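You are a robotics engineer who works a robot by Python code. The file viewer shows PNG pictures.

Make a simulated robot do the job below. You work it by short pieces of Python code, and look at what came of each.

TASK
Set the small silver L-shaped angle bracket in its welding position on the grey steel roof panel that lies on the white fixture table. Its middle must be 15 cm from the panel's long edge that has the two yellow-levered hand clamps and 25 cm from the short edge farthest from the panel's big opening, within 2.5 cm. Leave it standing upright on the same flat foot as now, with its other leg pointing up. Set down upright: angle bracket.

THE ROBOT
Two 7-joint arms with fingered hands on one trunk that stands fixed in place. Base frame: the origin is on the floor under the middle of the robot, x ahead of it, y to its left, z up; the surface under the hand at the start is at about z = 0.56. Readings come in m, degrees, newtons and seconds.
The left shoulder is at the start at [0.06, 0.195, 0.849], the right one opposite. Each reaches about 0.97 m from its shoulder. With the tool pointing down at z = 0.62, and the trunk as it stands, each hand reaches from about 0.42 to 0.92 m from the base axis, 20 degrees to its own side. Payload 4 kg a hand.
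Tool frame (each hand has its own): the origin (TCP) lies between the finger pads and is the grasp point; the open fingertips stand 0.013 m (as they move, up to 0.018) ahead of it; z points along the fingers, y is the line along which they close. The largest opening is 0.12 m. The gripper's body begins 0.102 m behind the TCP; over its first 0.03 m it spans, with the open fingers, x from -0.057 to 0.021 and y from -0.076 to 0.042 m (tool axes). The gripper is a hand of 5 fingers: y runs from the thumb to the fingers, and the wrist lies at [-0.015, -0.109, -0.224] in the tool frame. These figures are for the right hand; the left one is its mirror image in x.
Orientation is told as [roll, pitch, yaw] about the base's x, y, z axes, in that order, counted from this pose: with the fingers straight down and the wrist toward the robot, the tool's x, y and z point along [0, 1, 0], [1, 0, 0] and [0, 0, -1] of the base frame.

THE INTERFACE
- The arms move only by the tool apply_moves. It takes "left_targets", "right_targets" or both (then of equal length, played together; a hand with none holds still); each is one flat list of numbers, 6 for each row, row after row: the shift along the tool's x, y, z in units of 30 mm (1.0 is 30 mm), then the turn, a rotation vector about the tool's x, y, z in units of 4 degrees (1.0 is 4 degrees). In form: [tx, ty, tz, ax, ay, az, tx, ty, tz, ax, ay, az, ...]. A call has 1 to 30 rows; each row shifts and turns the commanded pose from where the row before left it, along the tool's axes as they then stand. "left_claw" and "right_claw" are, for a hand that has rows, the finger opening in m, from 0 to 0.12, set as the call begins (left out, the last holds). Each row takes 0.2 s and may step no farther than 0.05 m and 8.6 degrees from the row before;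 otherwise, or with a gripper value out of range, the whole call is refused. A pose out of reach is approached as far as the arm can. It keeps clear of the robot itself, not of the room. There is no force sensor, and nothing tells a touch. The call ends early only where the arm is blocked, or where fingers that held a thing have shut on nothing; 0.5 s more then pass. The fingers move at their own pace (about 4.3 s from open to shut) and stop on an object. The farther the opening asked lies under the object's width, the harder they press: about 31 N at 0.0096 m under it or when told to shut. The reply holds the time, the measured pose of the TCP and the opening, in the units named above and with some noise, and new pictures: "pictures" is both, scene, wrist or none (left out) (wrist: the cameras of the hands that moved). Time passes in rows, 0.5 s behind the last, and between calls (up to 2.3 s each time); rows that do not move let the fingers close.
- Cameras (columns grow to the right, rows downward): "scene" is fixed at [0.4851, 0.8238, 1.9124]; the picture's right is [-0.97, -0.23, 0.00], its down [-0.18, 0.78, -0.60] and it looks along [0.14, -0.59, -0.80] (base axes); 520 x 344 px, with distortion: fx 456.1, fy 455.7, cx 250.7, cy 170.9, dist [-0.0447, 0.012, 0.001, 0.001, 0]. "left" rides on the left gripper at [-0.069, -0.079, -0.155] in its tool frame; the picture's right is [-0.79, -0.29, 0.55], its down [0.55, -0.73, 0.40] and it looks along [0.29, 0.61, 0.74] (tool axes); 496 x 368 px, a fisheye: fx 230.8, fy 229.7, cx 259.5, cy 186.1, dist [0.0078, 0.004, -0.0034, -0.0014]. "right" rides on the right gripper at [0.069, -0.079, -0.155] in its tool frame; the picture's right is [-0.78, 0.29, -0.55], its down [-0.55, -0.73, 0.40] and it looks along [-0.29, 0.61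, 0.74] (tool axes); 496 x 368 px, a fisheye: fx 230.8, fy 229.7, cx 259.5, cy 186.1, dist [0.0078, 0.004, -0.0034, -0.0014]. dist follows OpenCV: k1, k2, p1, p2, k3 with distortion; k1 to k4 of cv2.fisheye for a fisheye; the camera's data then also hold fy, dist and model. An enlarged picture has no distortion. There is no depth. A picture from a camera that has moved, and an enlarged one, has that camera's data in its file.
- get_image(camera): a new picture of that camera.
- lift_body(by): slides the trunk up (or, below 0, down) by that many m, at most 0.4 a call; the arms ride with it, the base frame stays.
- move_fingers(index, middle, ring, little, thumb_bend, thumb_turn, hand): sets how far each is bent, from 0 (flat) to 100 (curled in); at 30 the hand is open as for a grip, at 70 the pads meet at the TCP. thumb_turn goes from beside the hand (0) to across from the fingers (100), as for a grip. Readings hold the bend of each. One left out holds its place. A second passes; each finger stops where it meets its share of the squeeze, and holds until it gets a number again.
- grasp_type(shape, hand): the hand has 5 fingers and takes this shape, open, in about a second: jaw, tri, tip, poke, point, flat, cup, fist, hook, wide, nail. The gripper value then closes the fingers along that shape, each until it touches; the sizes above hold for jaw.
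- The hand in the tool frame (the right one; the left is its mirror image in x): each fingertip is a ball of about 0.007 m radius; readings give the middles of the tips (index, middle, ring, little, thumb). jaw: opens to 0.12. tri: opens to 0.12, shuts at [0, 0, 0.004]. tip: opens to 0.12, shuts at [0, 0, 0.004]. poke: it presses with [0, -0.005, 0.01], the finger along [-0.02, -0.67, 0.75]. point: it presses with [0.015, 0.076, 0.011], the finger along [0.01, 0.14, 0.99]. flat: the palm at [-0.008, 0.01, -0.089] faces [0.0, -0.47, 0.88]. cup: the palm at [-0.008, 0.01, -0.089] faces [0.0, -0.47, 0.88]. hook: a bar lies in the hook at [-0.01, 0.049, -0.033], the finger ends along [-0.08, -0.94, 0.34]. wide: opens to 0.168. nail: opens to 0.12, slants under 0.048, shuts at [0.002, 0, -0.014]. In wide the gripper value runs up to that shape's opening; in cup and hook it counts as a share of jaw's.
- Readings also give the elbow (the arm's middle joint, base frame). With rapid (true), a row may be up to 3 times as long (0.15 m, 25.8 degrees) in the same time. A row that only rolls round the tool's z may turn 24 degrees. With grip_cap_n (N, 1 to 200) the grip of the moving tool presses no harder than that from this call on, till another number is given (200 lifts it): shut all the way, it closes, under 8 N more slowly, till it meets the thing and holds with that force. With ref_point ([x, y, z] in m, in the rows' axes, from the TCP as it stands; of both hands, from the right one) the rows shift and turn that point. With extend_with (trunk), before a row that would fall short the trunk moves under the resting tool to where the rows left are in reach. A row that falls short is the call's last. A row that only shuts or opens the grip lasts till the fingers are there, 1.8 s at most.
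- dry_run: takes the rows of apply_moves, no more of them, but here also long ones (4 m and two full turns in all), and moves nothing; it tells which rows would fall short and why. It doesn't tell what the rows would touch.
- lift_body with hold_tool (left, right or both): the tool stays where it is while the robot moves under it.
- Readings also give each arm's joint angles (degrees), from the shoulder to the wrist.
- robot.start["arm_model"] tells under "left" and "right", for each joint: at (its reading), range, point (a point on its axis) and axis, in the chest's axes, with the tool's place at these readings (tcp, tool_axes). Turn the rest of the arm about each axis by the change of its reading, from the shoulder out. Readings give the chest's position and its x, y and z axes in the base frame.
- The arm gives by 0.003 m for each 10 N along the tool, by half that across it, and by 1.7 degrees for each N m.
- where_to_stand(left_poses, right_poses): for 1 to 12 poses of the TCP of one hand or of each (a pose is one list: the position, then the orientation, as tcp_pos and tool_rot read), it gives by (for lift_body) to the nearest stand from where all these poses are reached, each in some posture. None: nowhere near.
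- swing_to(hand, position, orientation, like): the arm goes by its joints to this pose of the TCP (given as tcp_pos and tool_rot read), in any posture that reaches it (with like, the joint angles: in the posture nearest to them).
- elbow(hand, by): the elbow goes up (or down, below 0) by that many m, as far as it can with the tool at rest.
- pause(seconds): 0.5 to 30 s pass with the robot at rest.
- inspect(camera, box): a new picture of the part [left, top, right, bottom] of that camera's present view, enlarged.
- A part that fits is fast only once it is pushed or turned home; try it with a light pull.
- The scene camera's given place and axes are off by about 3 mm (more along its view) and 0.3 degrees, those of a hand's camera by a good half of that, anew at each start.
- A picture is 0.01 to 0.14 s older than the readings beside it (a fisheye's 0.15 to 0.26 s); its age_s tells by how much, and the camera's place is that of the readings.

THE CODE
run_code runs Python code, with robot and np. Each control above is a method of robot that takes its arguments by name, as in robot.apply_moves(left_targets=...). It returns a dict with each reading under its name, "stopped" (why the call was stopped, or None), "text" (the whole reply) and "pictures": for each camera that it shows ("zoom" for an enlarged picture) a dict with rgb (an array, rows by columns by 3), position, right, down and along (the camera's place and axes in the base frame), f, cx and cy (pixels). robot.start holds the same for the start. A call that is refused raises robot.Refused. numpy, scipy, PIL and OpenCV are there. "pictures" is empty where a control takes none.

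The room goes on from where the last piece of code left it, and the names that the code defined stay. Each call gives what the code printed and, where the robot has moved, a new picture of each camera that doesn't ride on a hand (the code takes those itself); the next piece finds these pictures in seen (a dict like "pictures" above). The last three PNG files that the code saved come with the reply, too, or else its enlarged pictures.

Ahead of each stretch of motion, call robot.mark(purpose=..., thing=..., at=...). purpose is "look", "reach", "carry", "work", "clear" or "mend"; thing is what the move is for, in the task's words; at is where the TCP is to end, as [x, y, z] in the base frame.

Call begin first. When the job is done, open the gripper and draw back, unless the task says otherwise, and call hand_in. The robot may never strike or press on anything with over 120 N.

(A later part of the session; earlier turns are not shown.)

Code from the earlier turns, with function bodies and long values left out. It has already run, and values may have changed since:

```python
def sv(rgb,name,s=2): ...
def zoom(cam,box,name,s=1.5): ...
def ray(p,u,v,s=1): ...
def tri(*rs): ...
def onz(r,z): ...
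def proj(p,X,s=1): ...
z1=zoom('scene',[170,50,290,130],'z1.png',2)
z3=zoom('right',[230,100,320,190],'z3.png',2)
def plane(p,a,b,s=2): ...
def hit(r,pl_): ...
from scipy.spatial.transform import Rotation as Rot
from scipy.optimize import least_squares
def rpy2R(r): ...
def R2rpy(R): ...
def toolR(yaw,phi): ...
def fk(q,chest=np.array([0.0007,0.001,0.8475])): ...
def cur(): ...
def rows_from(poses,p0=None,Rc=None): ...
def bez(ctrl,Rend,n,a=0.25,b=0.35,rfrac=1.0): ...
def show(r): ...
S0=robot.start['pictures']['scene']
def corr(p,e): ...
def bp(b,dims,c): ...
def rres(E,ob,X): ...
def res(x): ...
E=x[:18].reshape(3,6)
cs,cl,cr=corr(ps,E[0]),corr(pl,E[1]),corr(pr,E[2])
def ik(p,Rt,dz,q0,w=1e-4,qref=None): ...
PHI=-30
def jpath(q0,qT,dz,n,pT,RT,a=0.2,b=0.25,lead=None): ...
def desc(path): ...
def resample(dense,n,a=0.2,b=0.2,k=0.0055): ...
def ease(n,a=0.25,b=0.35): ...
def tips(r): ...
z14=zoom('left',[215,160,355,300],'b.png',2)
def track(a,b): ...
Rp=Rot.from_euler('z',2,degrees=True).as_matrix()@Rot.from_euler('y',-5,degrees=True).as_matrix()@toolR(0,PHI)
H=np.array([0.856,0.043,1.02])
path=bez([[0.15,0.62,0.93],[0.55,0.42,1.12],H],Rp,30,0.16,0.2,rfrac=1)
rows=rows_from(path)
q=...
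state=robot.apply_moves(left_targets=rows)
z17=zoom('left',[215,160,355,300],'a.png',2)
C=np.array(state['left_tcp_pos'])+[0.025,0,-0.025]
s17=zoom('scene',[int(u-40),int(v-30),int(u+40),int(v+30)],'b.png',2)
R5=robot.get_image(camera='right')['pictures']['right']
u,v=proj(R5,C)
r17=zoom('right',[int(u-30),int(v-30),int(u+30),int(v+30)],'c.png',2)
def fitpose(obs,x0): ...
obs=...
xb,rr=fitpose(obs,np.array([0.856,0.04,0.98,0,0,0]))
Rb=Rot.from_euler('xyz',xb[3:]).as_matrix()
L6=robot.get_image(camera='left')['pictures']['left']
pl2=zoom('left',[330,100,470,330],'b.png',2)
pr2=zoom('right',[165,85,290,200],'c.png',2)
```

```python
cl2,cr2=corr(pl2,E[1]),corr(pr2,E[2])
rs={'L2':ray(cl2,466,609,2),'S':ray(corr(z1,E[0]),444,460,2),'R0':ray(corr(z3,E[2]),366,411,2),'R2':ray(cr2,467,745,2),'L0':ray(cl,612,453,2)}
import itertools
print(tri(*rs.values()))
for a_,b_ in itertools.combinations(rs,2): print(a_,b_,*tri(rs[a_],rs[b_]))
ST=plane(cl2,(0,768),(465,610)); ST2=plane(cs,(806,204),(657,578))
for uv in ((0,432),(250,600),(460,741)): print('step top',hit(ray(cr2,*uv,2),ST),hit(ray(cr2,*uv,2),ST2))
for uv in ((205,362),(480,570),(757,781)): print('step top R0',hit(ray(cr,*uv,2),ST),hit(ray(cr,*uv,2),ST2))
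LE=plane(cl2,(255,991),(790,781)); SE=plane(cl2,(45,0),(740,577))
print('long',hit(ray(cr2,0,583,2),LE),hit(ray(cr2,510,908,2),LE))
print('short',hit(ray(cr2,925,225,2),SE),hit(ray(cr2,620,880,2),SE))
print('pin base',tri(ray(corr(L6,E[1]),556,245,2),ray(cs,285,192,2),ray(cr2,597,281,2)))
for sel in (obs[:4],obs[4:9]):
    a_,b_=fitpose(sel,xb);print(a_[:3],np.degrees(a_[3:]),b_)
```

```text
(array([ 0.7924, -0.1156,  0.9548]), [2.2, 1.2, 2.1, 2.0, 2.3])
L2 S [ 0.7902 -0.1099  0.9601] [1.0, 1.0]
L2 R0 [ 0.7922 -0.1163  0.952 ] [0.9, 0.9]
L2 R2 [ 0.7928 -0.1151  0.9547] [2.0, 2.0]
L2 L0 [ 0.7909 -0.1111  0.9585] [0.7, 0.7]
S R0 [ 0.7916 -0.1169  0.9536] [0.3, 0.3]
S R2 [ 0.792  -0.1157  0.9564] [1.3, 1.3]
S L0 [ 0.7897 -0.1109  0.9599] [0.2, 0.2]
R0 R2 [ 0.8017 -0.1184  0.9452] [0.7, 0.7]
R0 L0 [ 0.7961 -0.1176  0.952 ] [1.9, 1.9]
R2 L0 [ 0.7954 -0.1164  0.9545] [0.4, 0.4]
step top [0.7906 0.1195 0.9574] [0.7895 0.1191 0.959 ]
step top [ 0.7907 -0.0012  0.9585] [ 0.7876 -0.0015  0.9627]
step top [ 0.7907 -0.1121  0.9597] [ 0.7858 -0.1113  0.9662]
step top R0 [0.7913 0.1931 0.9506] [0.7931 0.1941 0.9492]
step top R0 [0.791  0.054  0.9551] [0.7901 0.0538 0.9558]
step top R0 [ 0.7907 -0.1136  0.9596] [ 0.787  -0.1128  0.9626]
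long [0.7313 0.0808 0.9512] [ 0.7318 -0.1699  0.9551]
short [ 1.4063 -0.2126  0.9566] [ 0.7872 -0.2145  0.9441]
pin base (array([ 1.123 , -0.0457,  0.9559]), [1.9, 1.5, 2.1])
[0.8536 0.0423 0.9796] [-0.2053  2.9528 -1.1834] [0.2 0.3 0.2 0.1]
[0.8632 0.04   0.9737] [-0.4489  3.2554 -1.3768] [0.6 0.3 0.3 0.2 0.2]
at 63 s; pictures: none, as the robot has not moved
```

```python
p0,Rc=cur()
Rq=Rot.from_euler('y',-2.7,degrees=True).as_matrix()@Rc
Pq=p0+np.array([-0.002,-0.002,0.954-0.9794]); print(Pq)
rows=rows_from(bez([Pq],Rq,6,0.2,0.7,0.6)); d=robot.dry_run(left_targets=rows)['text']; print(d); assert d.startswith('every row')
robot.mark(purpose='carry',thing='angle bracket',at=[float(v) for v in Pq])
state=robot.apply_moves(left_targets=rows); show(state)
z18=zoom('left',[215,160,355,300],'a.png',2); print(track(z17,z18))
C=np.array(state['left_tcp_pos'])+[0.025,0,-0.025]
u,v=proj(S0,C); s18=zoom('scene',[int(u-40),int(v-30),int(u+40),int(v+30)],'b.png',2)
u,v=proj(R5,C); r18=zoom('right',[int(u-20),int(v-20),int(u+20),int(v+20)],'c.png',2)
```

```text
[0.8567 0.0422 0.9967]
every row is in reach
left fingertips at the last pose, as now bent (base frame): [[0.86, 0.033, 0.999], [0.861, 0.049, 0.99], [0.839, 0.103, 1.053], [0.838, 0.118, 1.05], [0.848, 0.041, 0.994]]
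stopped None
t 65.6
left_tcp_pos [0.8559, 0.0426, 0.9974]
left_tool_rot [-30.5, -7.6, 2.4]
left_width 0.0
left_bend [70.0, 70.0, 100.0, 100.0, 70.0, 100.0]
left_fingertips [[-0.0086, 0.0039, 0.0047], [0.0086, 0.0052, 0.0048], [0.0242, -0.0059, -0.0794], [0.038, -0.0069, -0.084], [0.0, -0.0091, 0.0038]]
left_joint angles [-4.8, 59.5, 8.0, 60.4, -10.5, 14.5, 17.3]
left_elbow [0.3789, 0.2133, 1.2968]
right_tcp_pos [0.4091, -0.1018, 1.4168]
chest position [0.0014, -0.0003, 1.1485]
{'hole': (0, 0, 0.73), 'corner': (0, 0, 1.0), 'thumbDIP': (0, 0, 1.0), 'thumbMCP': (-1, 0, 1.0), 'index': (0, 0, 1.0)}
at 66 s; pictures: scene, a.png, b.png, c.png
```

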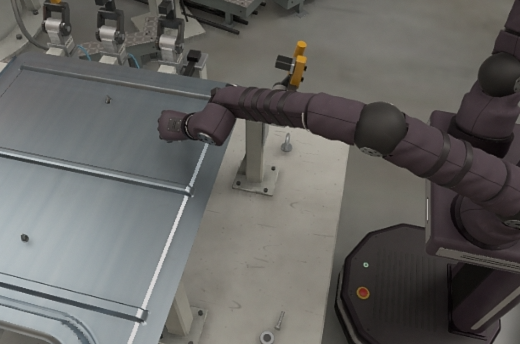

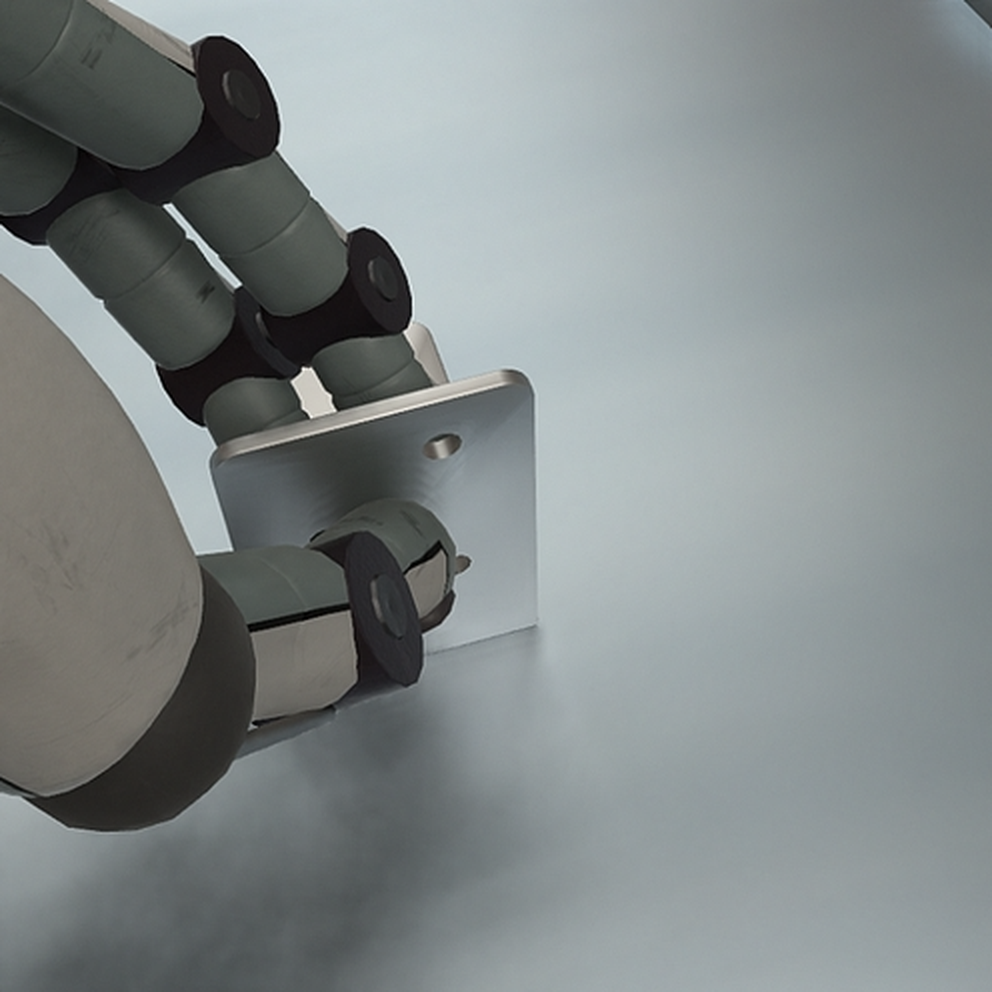

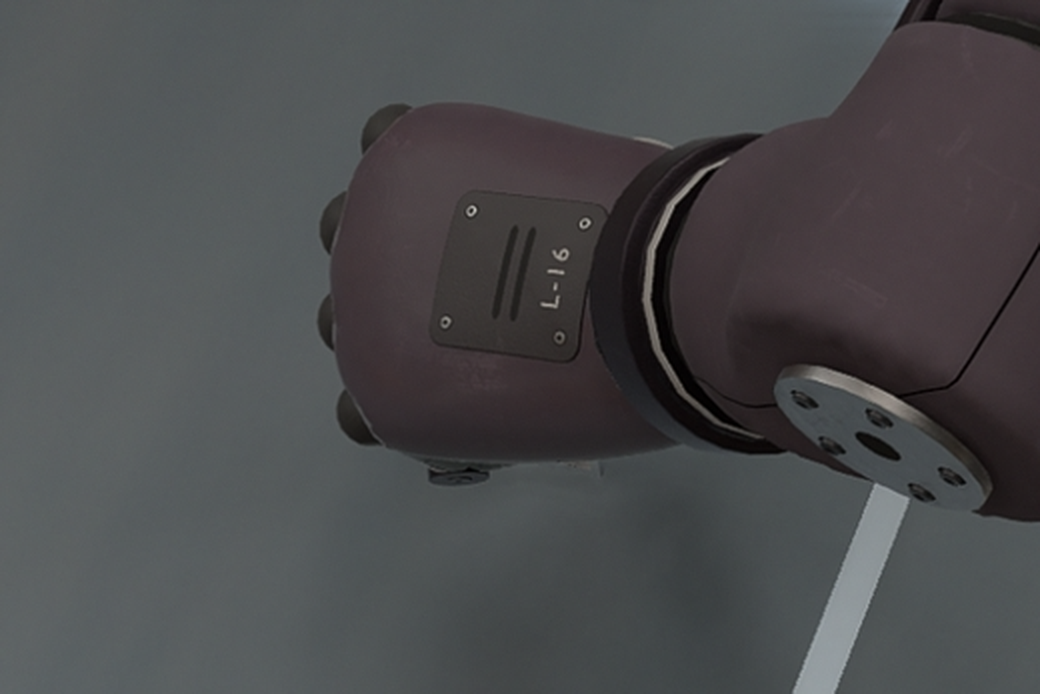

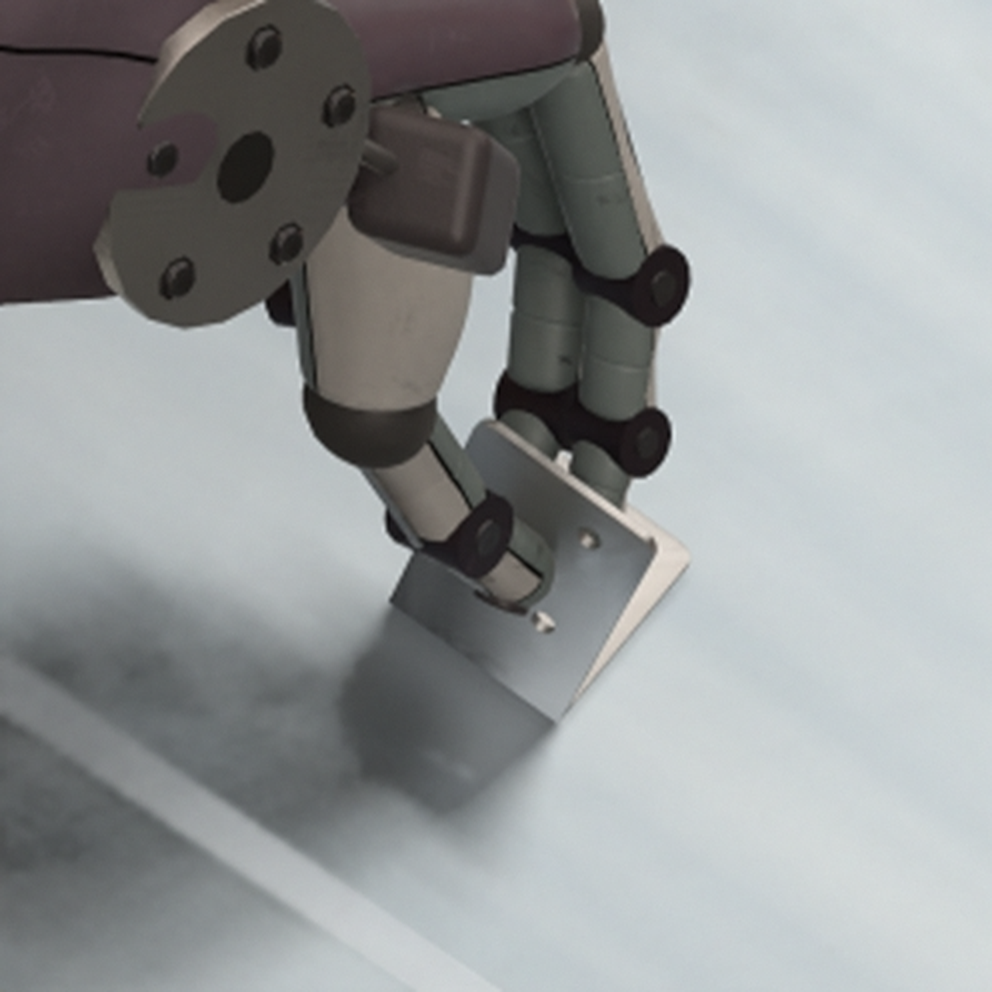

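```python
p0,Rc=cur()
state=robot.apply_moves(left_targets=rows_from([(p0+[0,0,-0.0013],Rc)])); print(state['left_tcp_pos'],tips(state))
z19=zoom('left',[215,160,355,300],'a.png',2); print(track(z17,z19))
OUT=np.array([0.66,0.22,1.14])
robot.mark(purpose='clear',thing='angle bracket',at=[float(v) for v in OUT])
state=robot.apply_moves(left_targets=[0]*6,left_claw=0.035); show(state)
z20=zoom('left',[215,160,355,300],'b.png',2); print(track(z17,z20))
u,v=proj(R5,C); r20=zoom('right',[int(u-20),int(v-20),int(u+20),int(v+20)],'c.png',2)
```

```text
[0.8558, 0.0425, 0.9975] (65.8, 0.0, [70.0, 70.0, 100.0, 100.0, 70.0, 100.0], [[-0.0086, 0.0039, 0.0047], [0.0086, 0.0052, 0.0048], [0.0, -0.0091, 0.0038]])
{'hole': (0, 0, 0.72), 'corner': (0, 0, 1.0), 'thumbDIP': (0, 0, 1.0), 'thumbMCP': (-1, 0, 1.0), 'index': (0, 0, 1.0)}
stopped None
t 67.2
left_tcp_pos [0.8563, 0.0432, 0.996]
left_tool_rot [-30.5, -7.6, 2.4]
left_width 0.035
left_bend [58.0, 58.0, 95.0, 96.0, 58.0, 100.0]
left_fingertips [[-0.0096, 0.0245, 0.0052], [0.0092, 0.0254, 0.0047], [0.0239, -0.0108, -0.066], [0.0388, -0.0109, -0.0742], [0.0002, -0.0251, 0.004]]
left_joint angles [-4.7, 59.5, 8.0, 60.4, -10.5, 14.4, 17.3]
left_elbow [0.3789, 0.2133, 1.2968]
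right_tcp_pos [0.4091, -0.1018, 1.4168]
chest position [0.0014, -0.0003, 1.1485]
{'hole': (4, -6, 0.52), 'corner': (5, -1, 0.99), 'thumbDIP': (-10, -10, 0.47), 'thumbMCP': (50, 50, 0.35), 'index': (-20, -8, 0.96)}
at 67 s; pictures: scene, a.png, b.png, c.png
```

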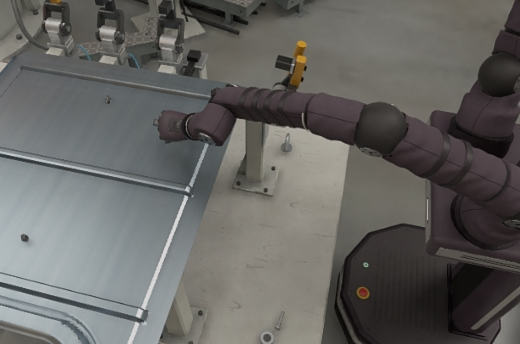

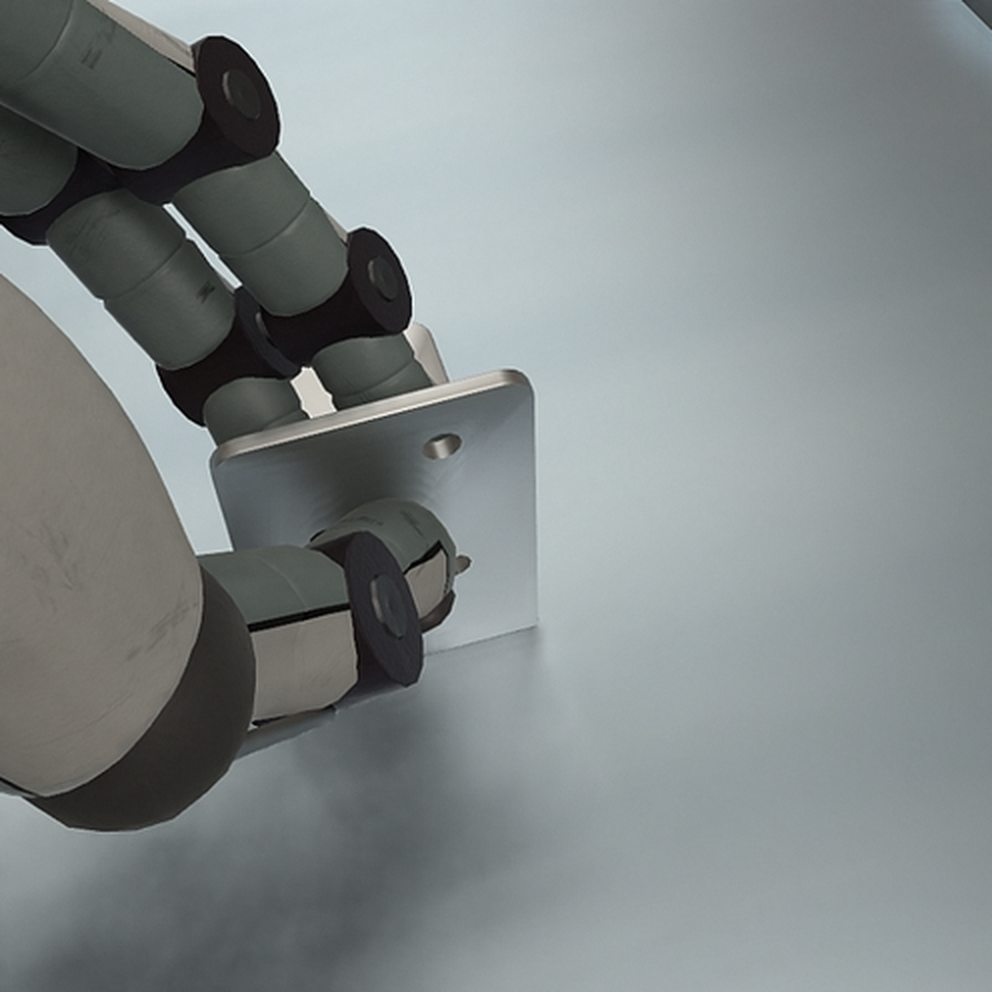

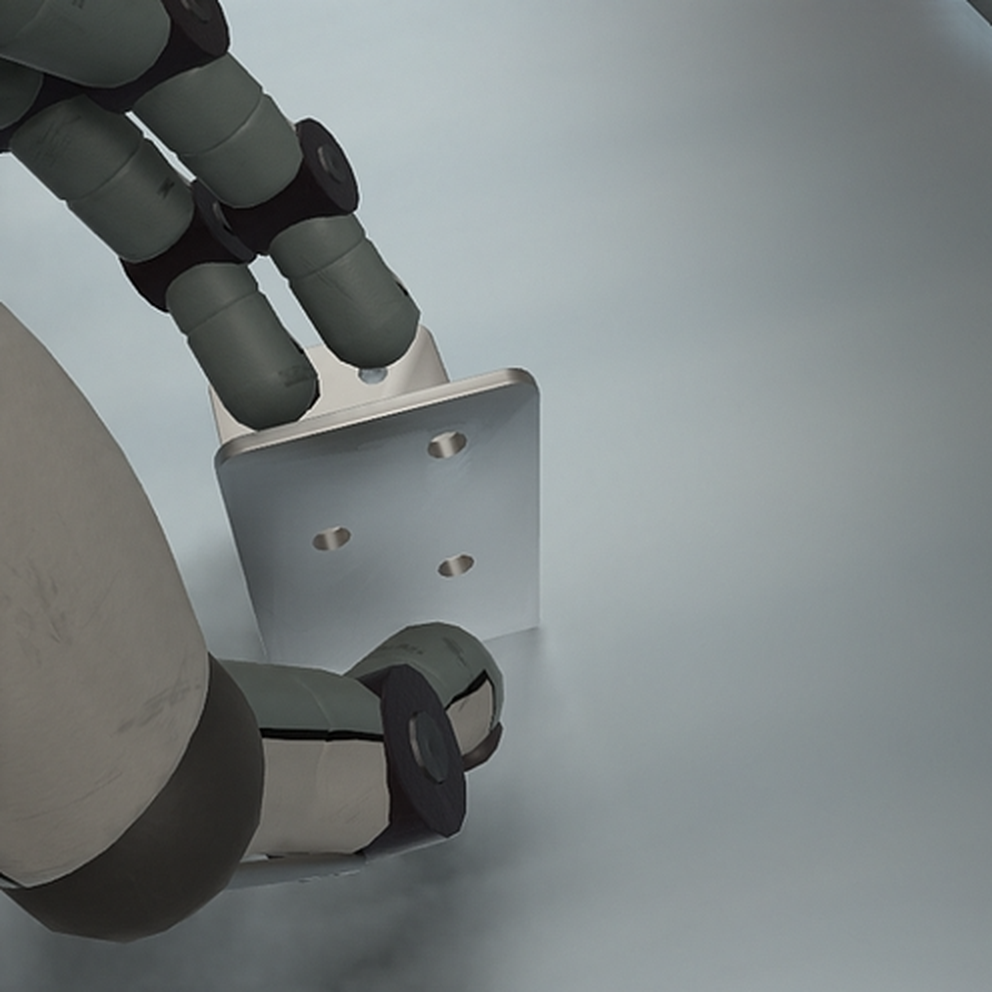

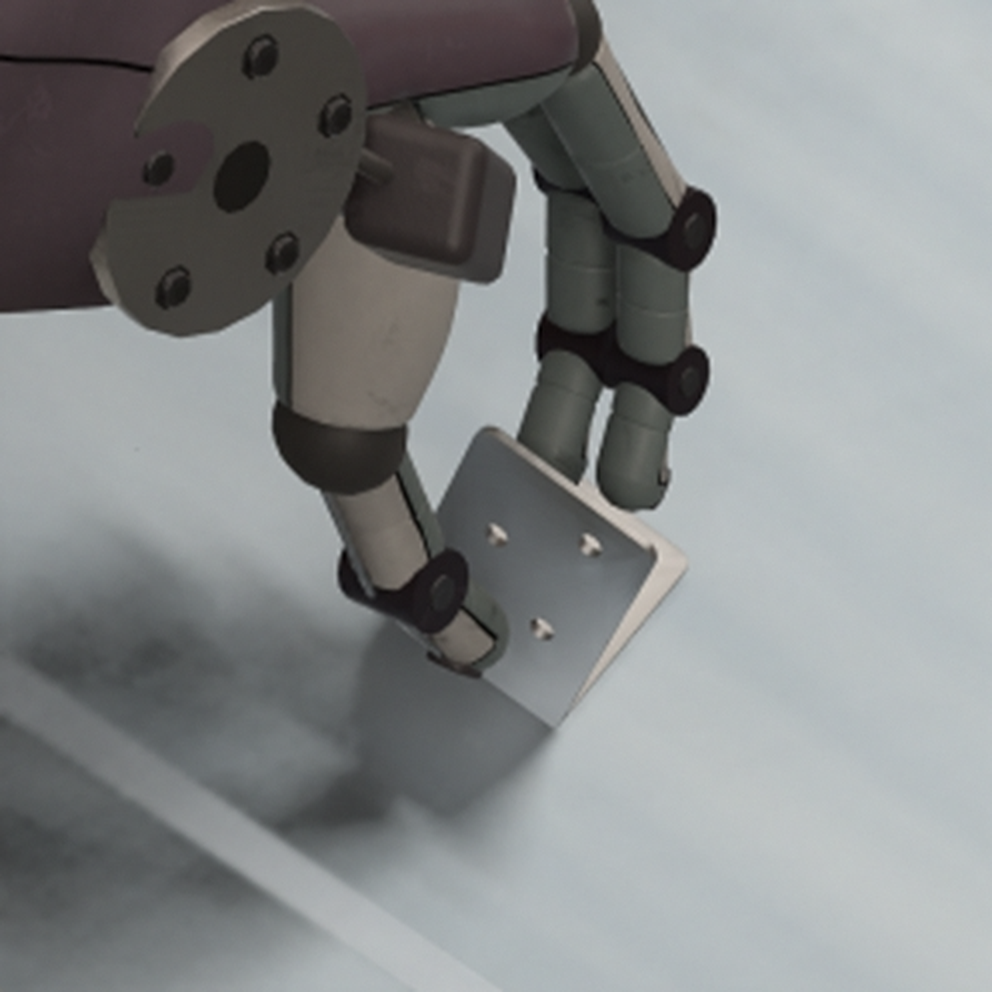

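```python
p0,Rc=cur(); OUT=np.array([0.63,0.21,1.14])
path=bez([p0+[0,0.04,0.10],p0+[-0.04,0.08,0.145],OUT],toolR(0,-22),12,0.35,0.35)
rows=rows_from(path); d=robot.dry_run(left_targets=rows)['text']; print(d); assert d.startswith('every row')
robot.mark(purpose='clear',thing='angle bracket',at=[float(v) for v in OUT])
state=robot.apply_moves(left_targets=rows,left_claw=0.12); show(state)
fs=zoom('scene',[135,70,265,170],'a.png',2)
fr=zoom('right',[165,85,290,200],'b.png',2)
ft=zoom('scene',[200,120,350,344],'c.png',2)
```

```text
every row is in reach
left fingertips at the last pose, as now bent (base frame): [[0.654, 0.2, 1.14], [0.654, 0.217, 1.133], [0.618, 0.257, 1.194], [0.618, 0.273, 1.196], [0.604, 0.209, 1.137]]
stopped None
t 70.1
left_tcp_pos [0.6295, 0.2103, 1.1402]
left_tool_rot [-21.9, -0.2, 0.0]
left_width 0.1123
left_bend [30.0, 30.0, 95.0, 96.0, 34.0, 97.0]
left_fingertips [[-0.0094, 0.0657, 0.0054], [0.0085, 0.0672, 0.005], [0.0238, -0.0097, -0.0655], [0.0388, -0.0109, -0.0742], [0.0007, -0.0662, 0.0011]]
left_joint angles [4.3, 12.9, 8.8, 102.5, -5.8, 27.5, 8.3]
left_elbow [0.1756, 0.3145, 1.4627]
right_tcp_pos [0.4093, -0.1009, 1.4166]
chest position [0.0007, 0.001, 1.149]
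at 71 s; pictures: scene, a.png, b.png, c.png
```

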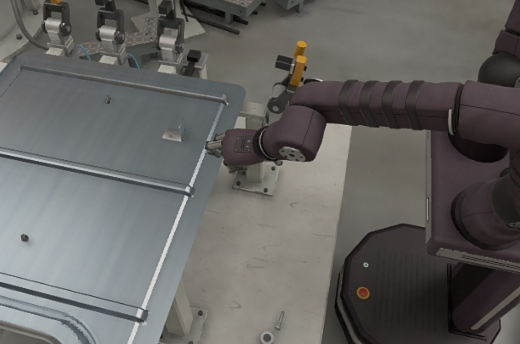

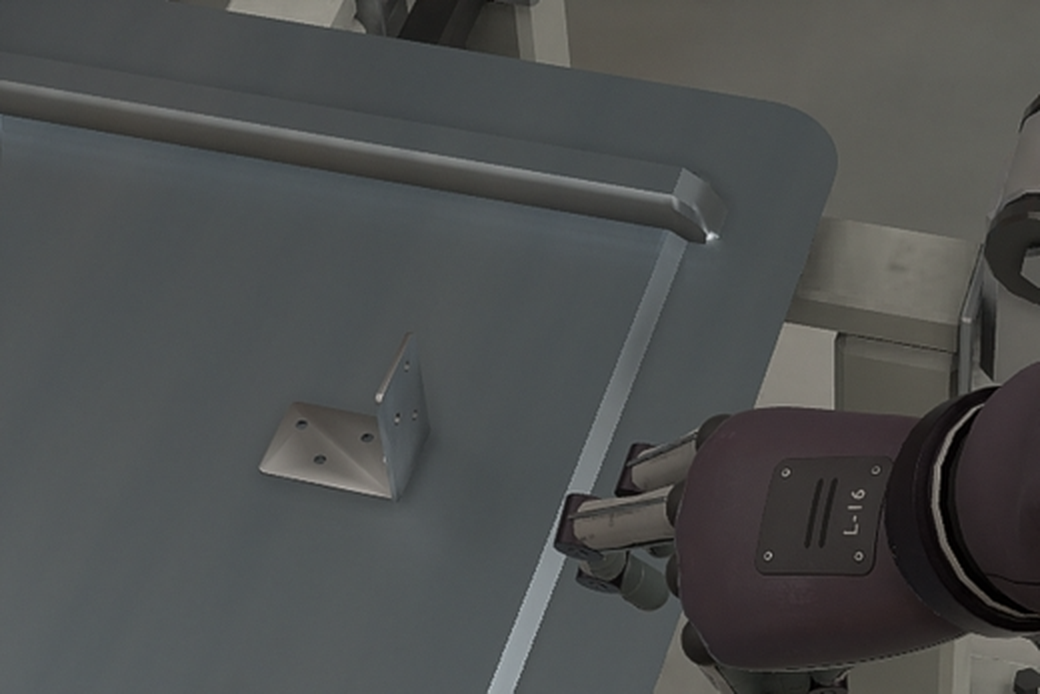

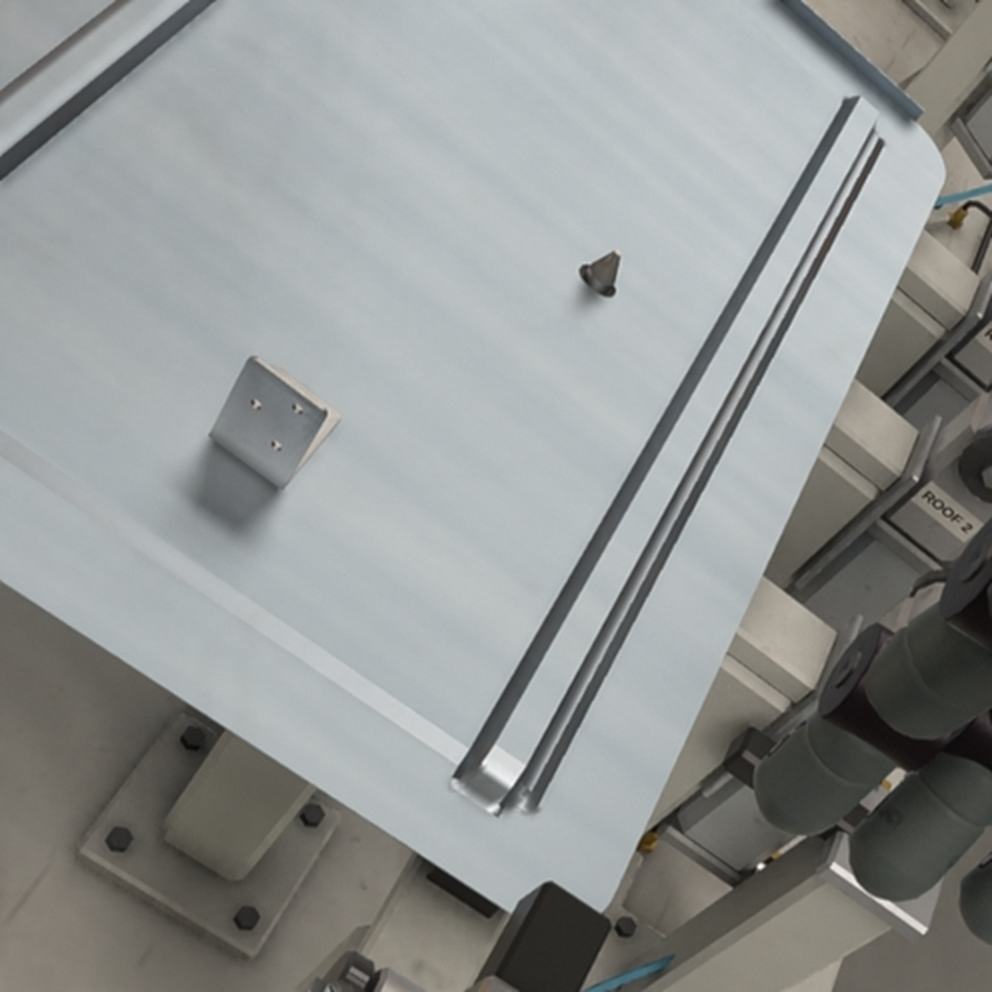

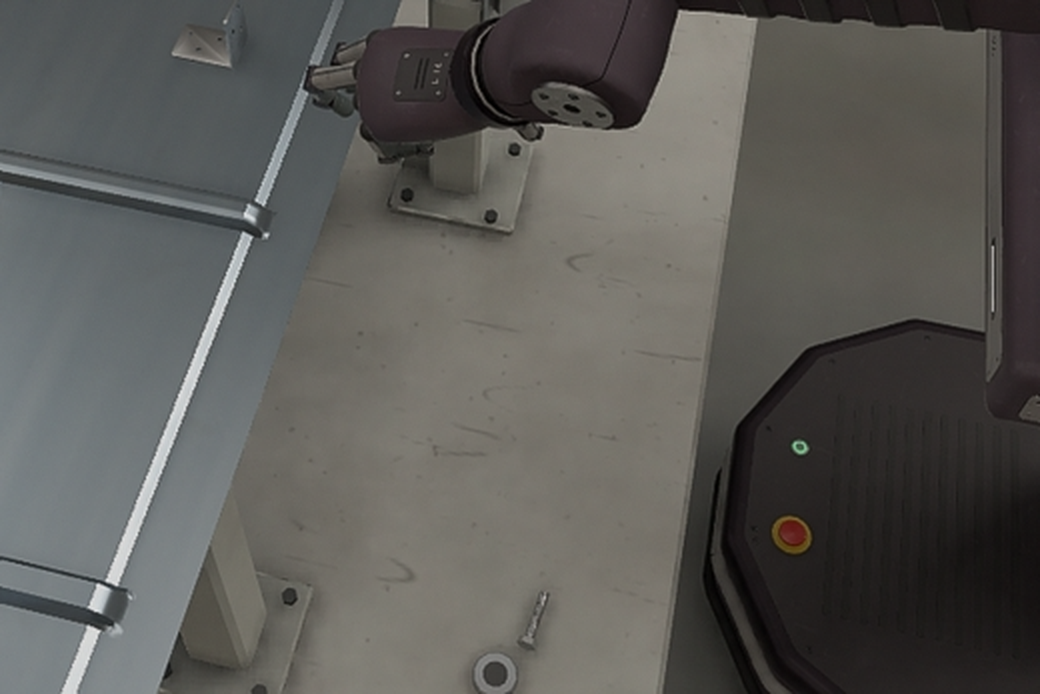

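```python
def dl(P,A,Bq):
    d=(Bq-A)[:2];d/=np.linalg.norm(d);v=(P-A)[:2];return abs(d[0]*v[1]-d[1]*v[0])
for nm,p,diag,lg,sh in (('scene',corr(fs,E[0]),((395,501),(294,400)),((822,215),(755,405)),((100,0),(760,99))),
                        ('right',corr(fr,E[2]),((209,436),(343,416)),((0,583),(510,908)),((925,225),(620,880)))):
    Mid=(onz(ray(p,*diag[0],2),0.953)+onz(ray(p,*diag[1],2),0.956))/2
    print(nm,Mid,'long',dl(Mid,*[onz(ray(p,*u,2),0.950) for u in lg]),'short',dl(Mid,*[onz(ray(p,*u,2),0.950) for u in sh]))
sv(robot.get_image(camera='right')['pictures']['right']['rgb'],'r.png')
```

```text
scene [0.885  0.0364 0.9545] long 0.15486787670258187 short 0.24542918785049664
right [0.8864 0.0382 0.9545] long 0.15564335513683325 short 0.2489013419225265
at 73 s; pictures: r.png
```

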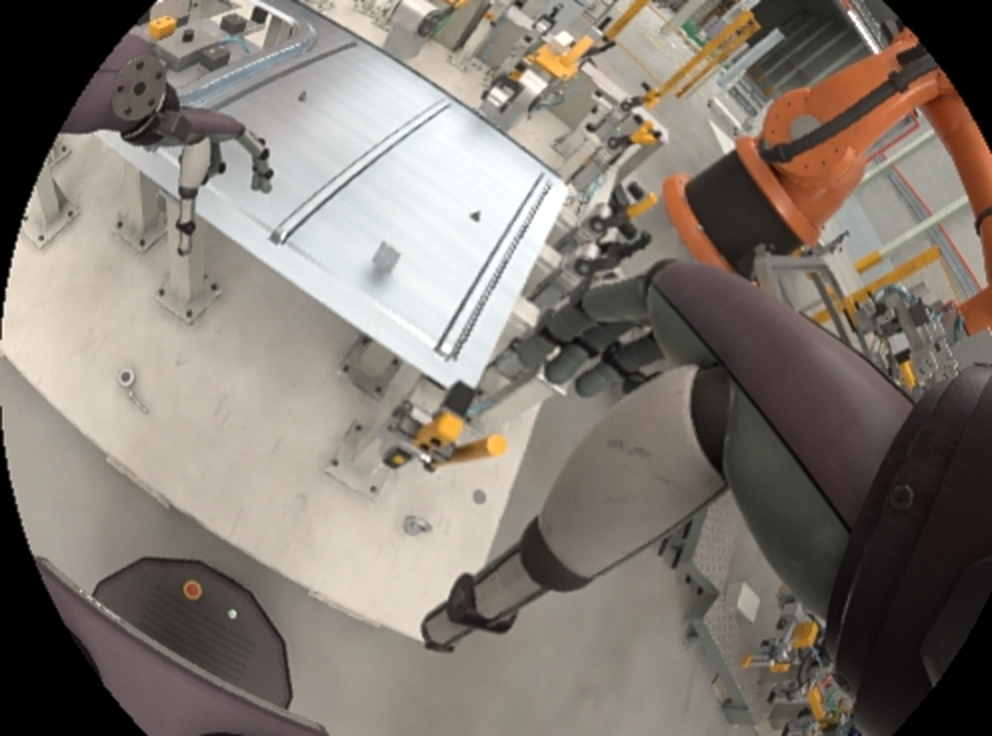

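Request:
hand_in()

```text
Handed in.
```

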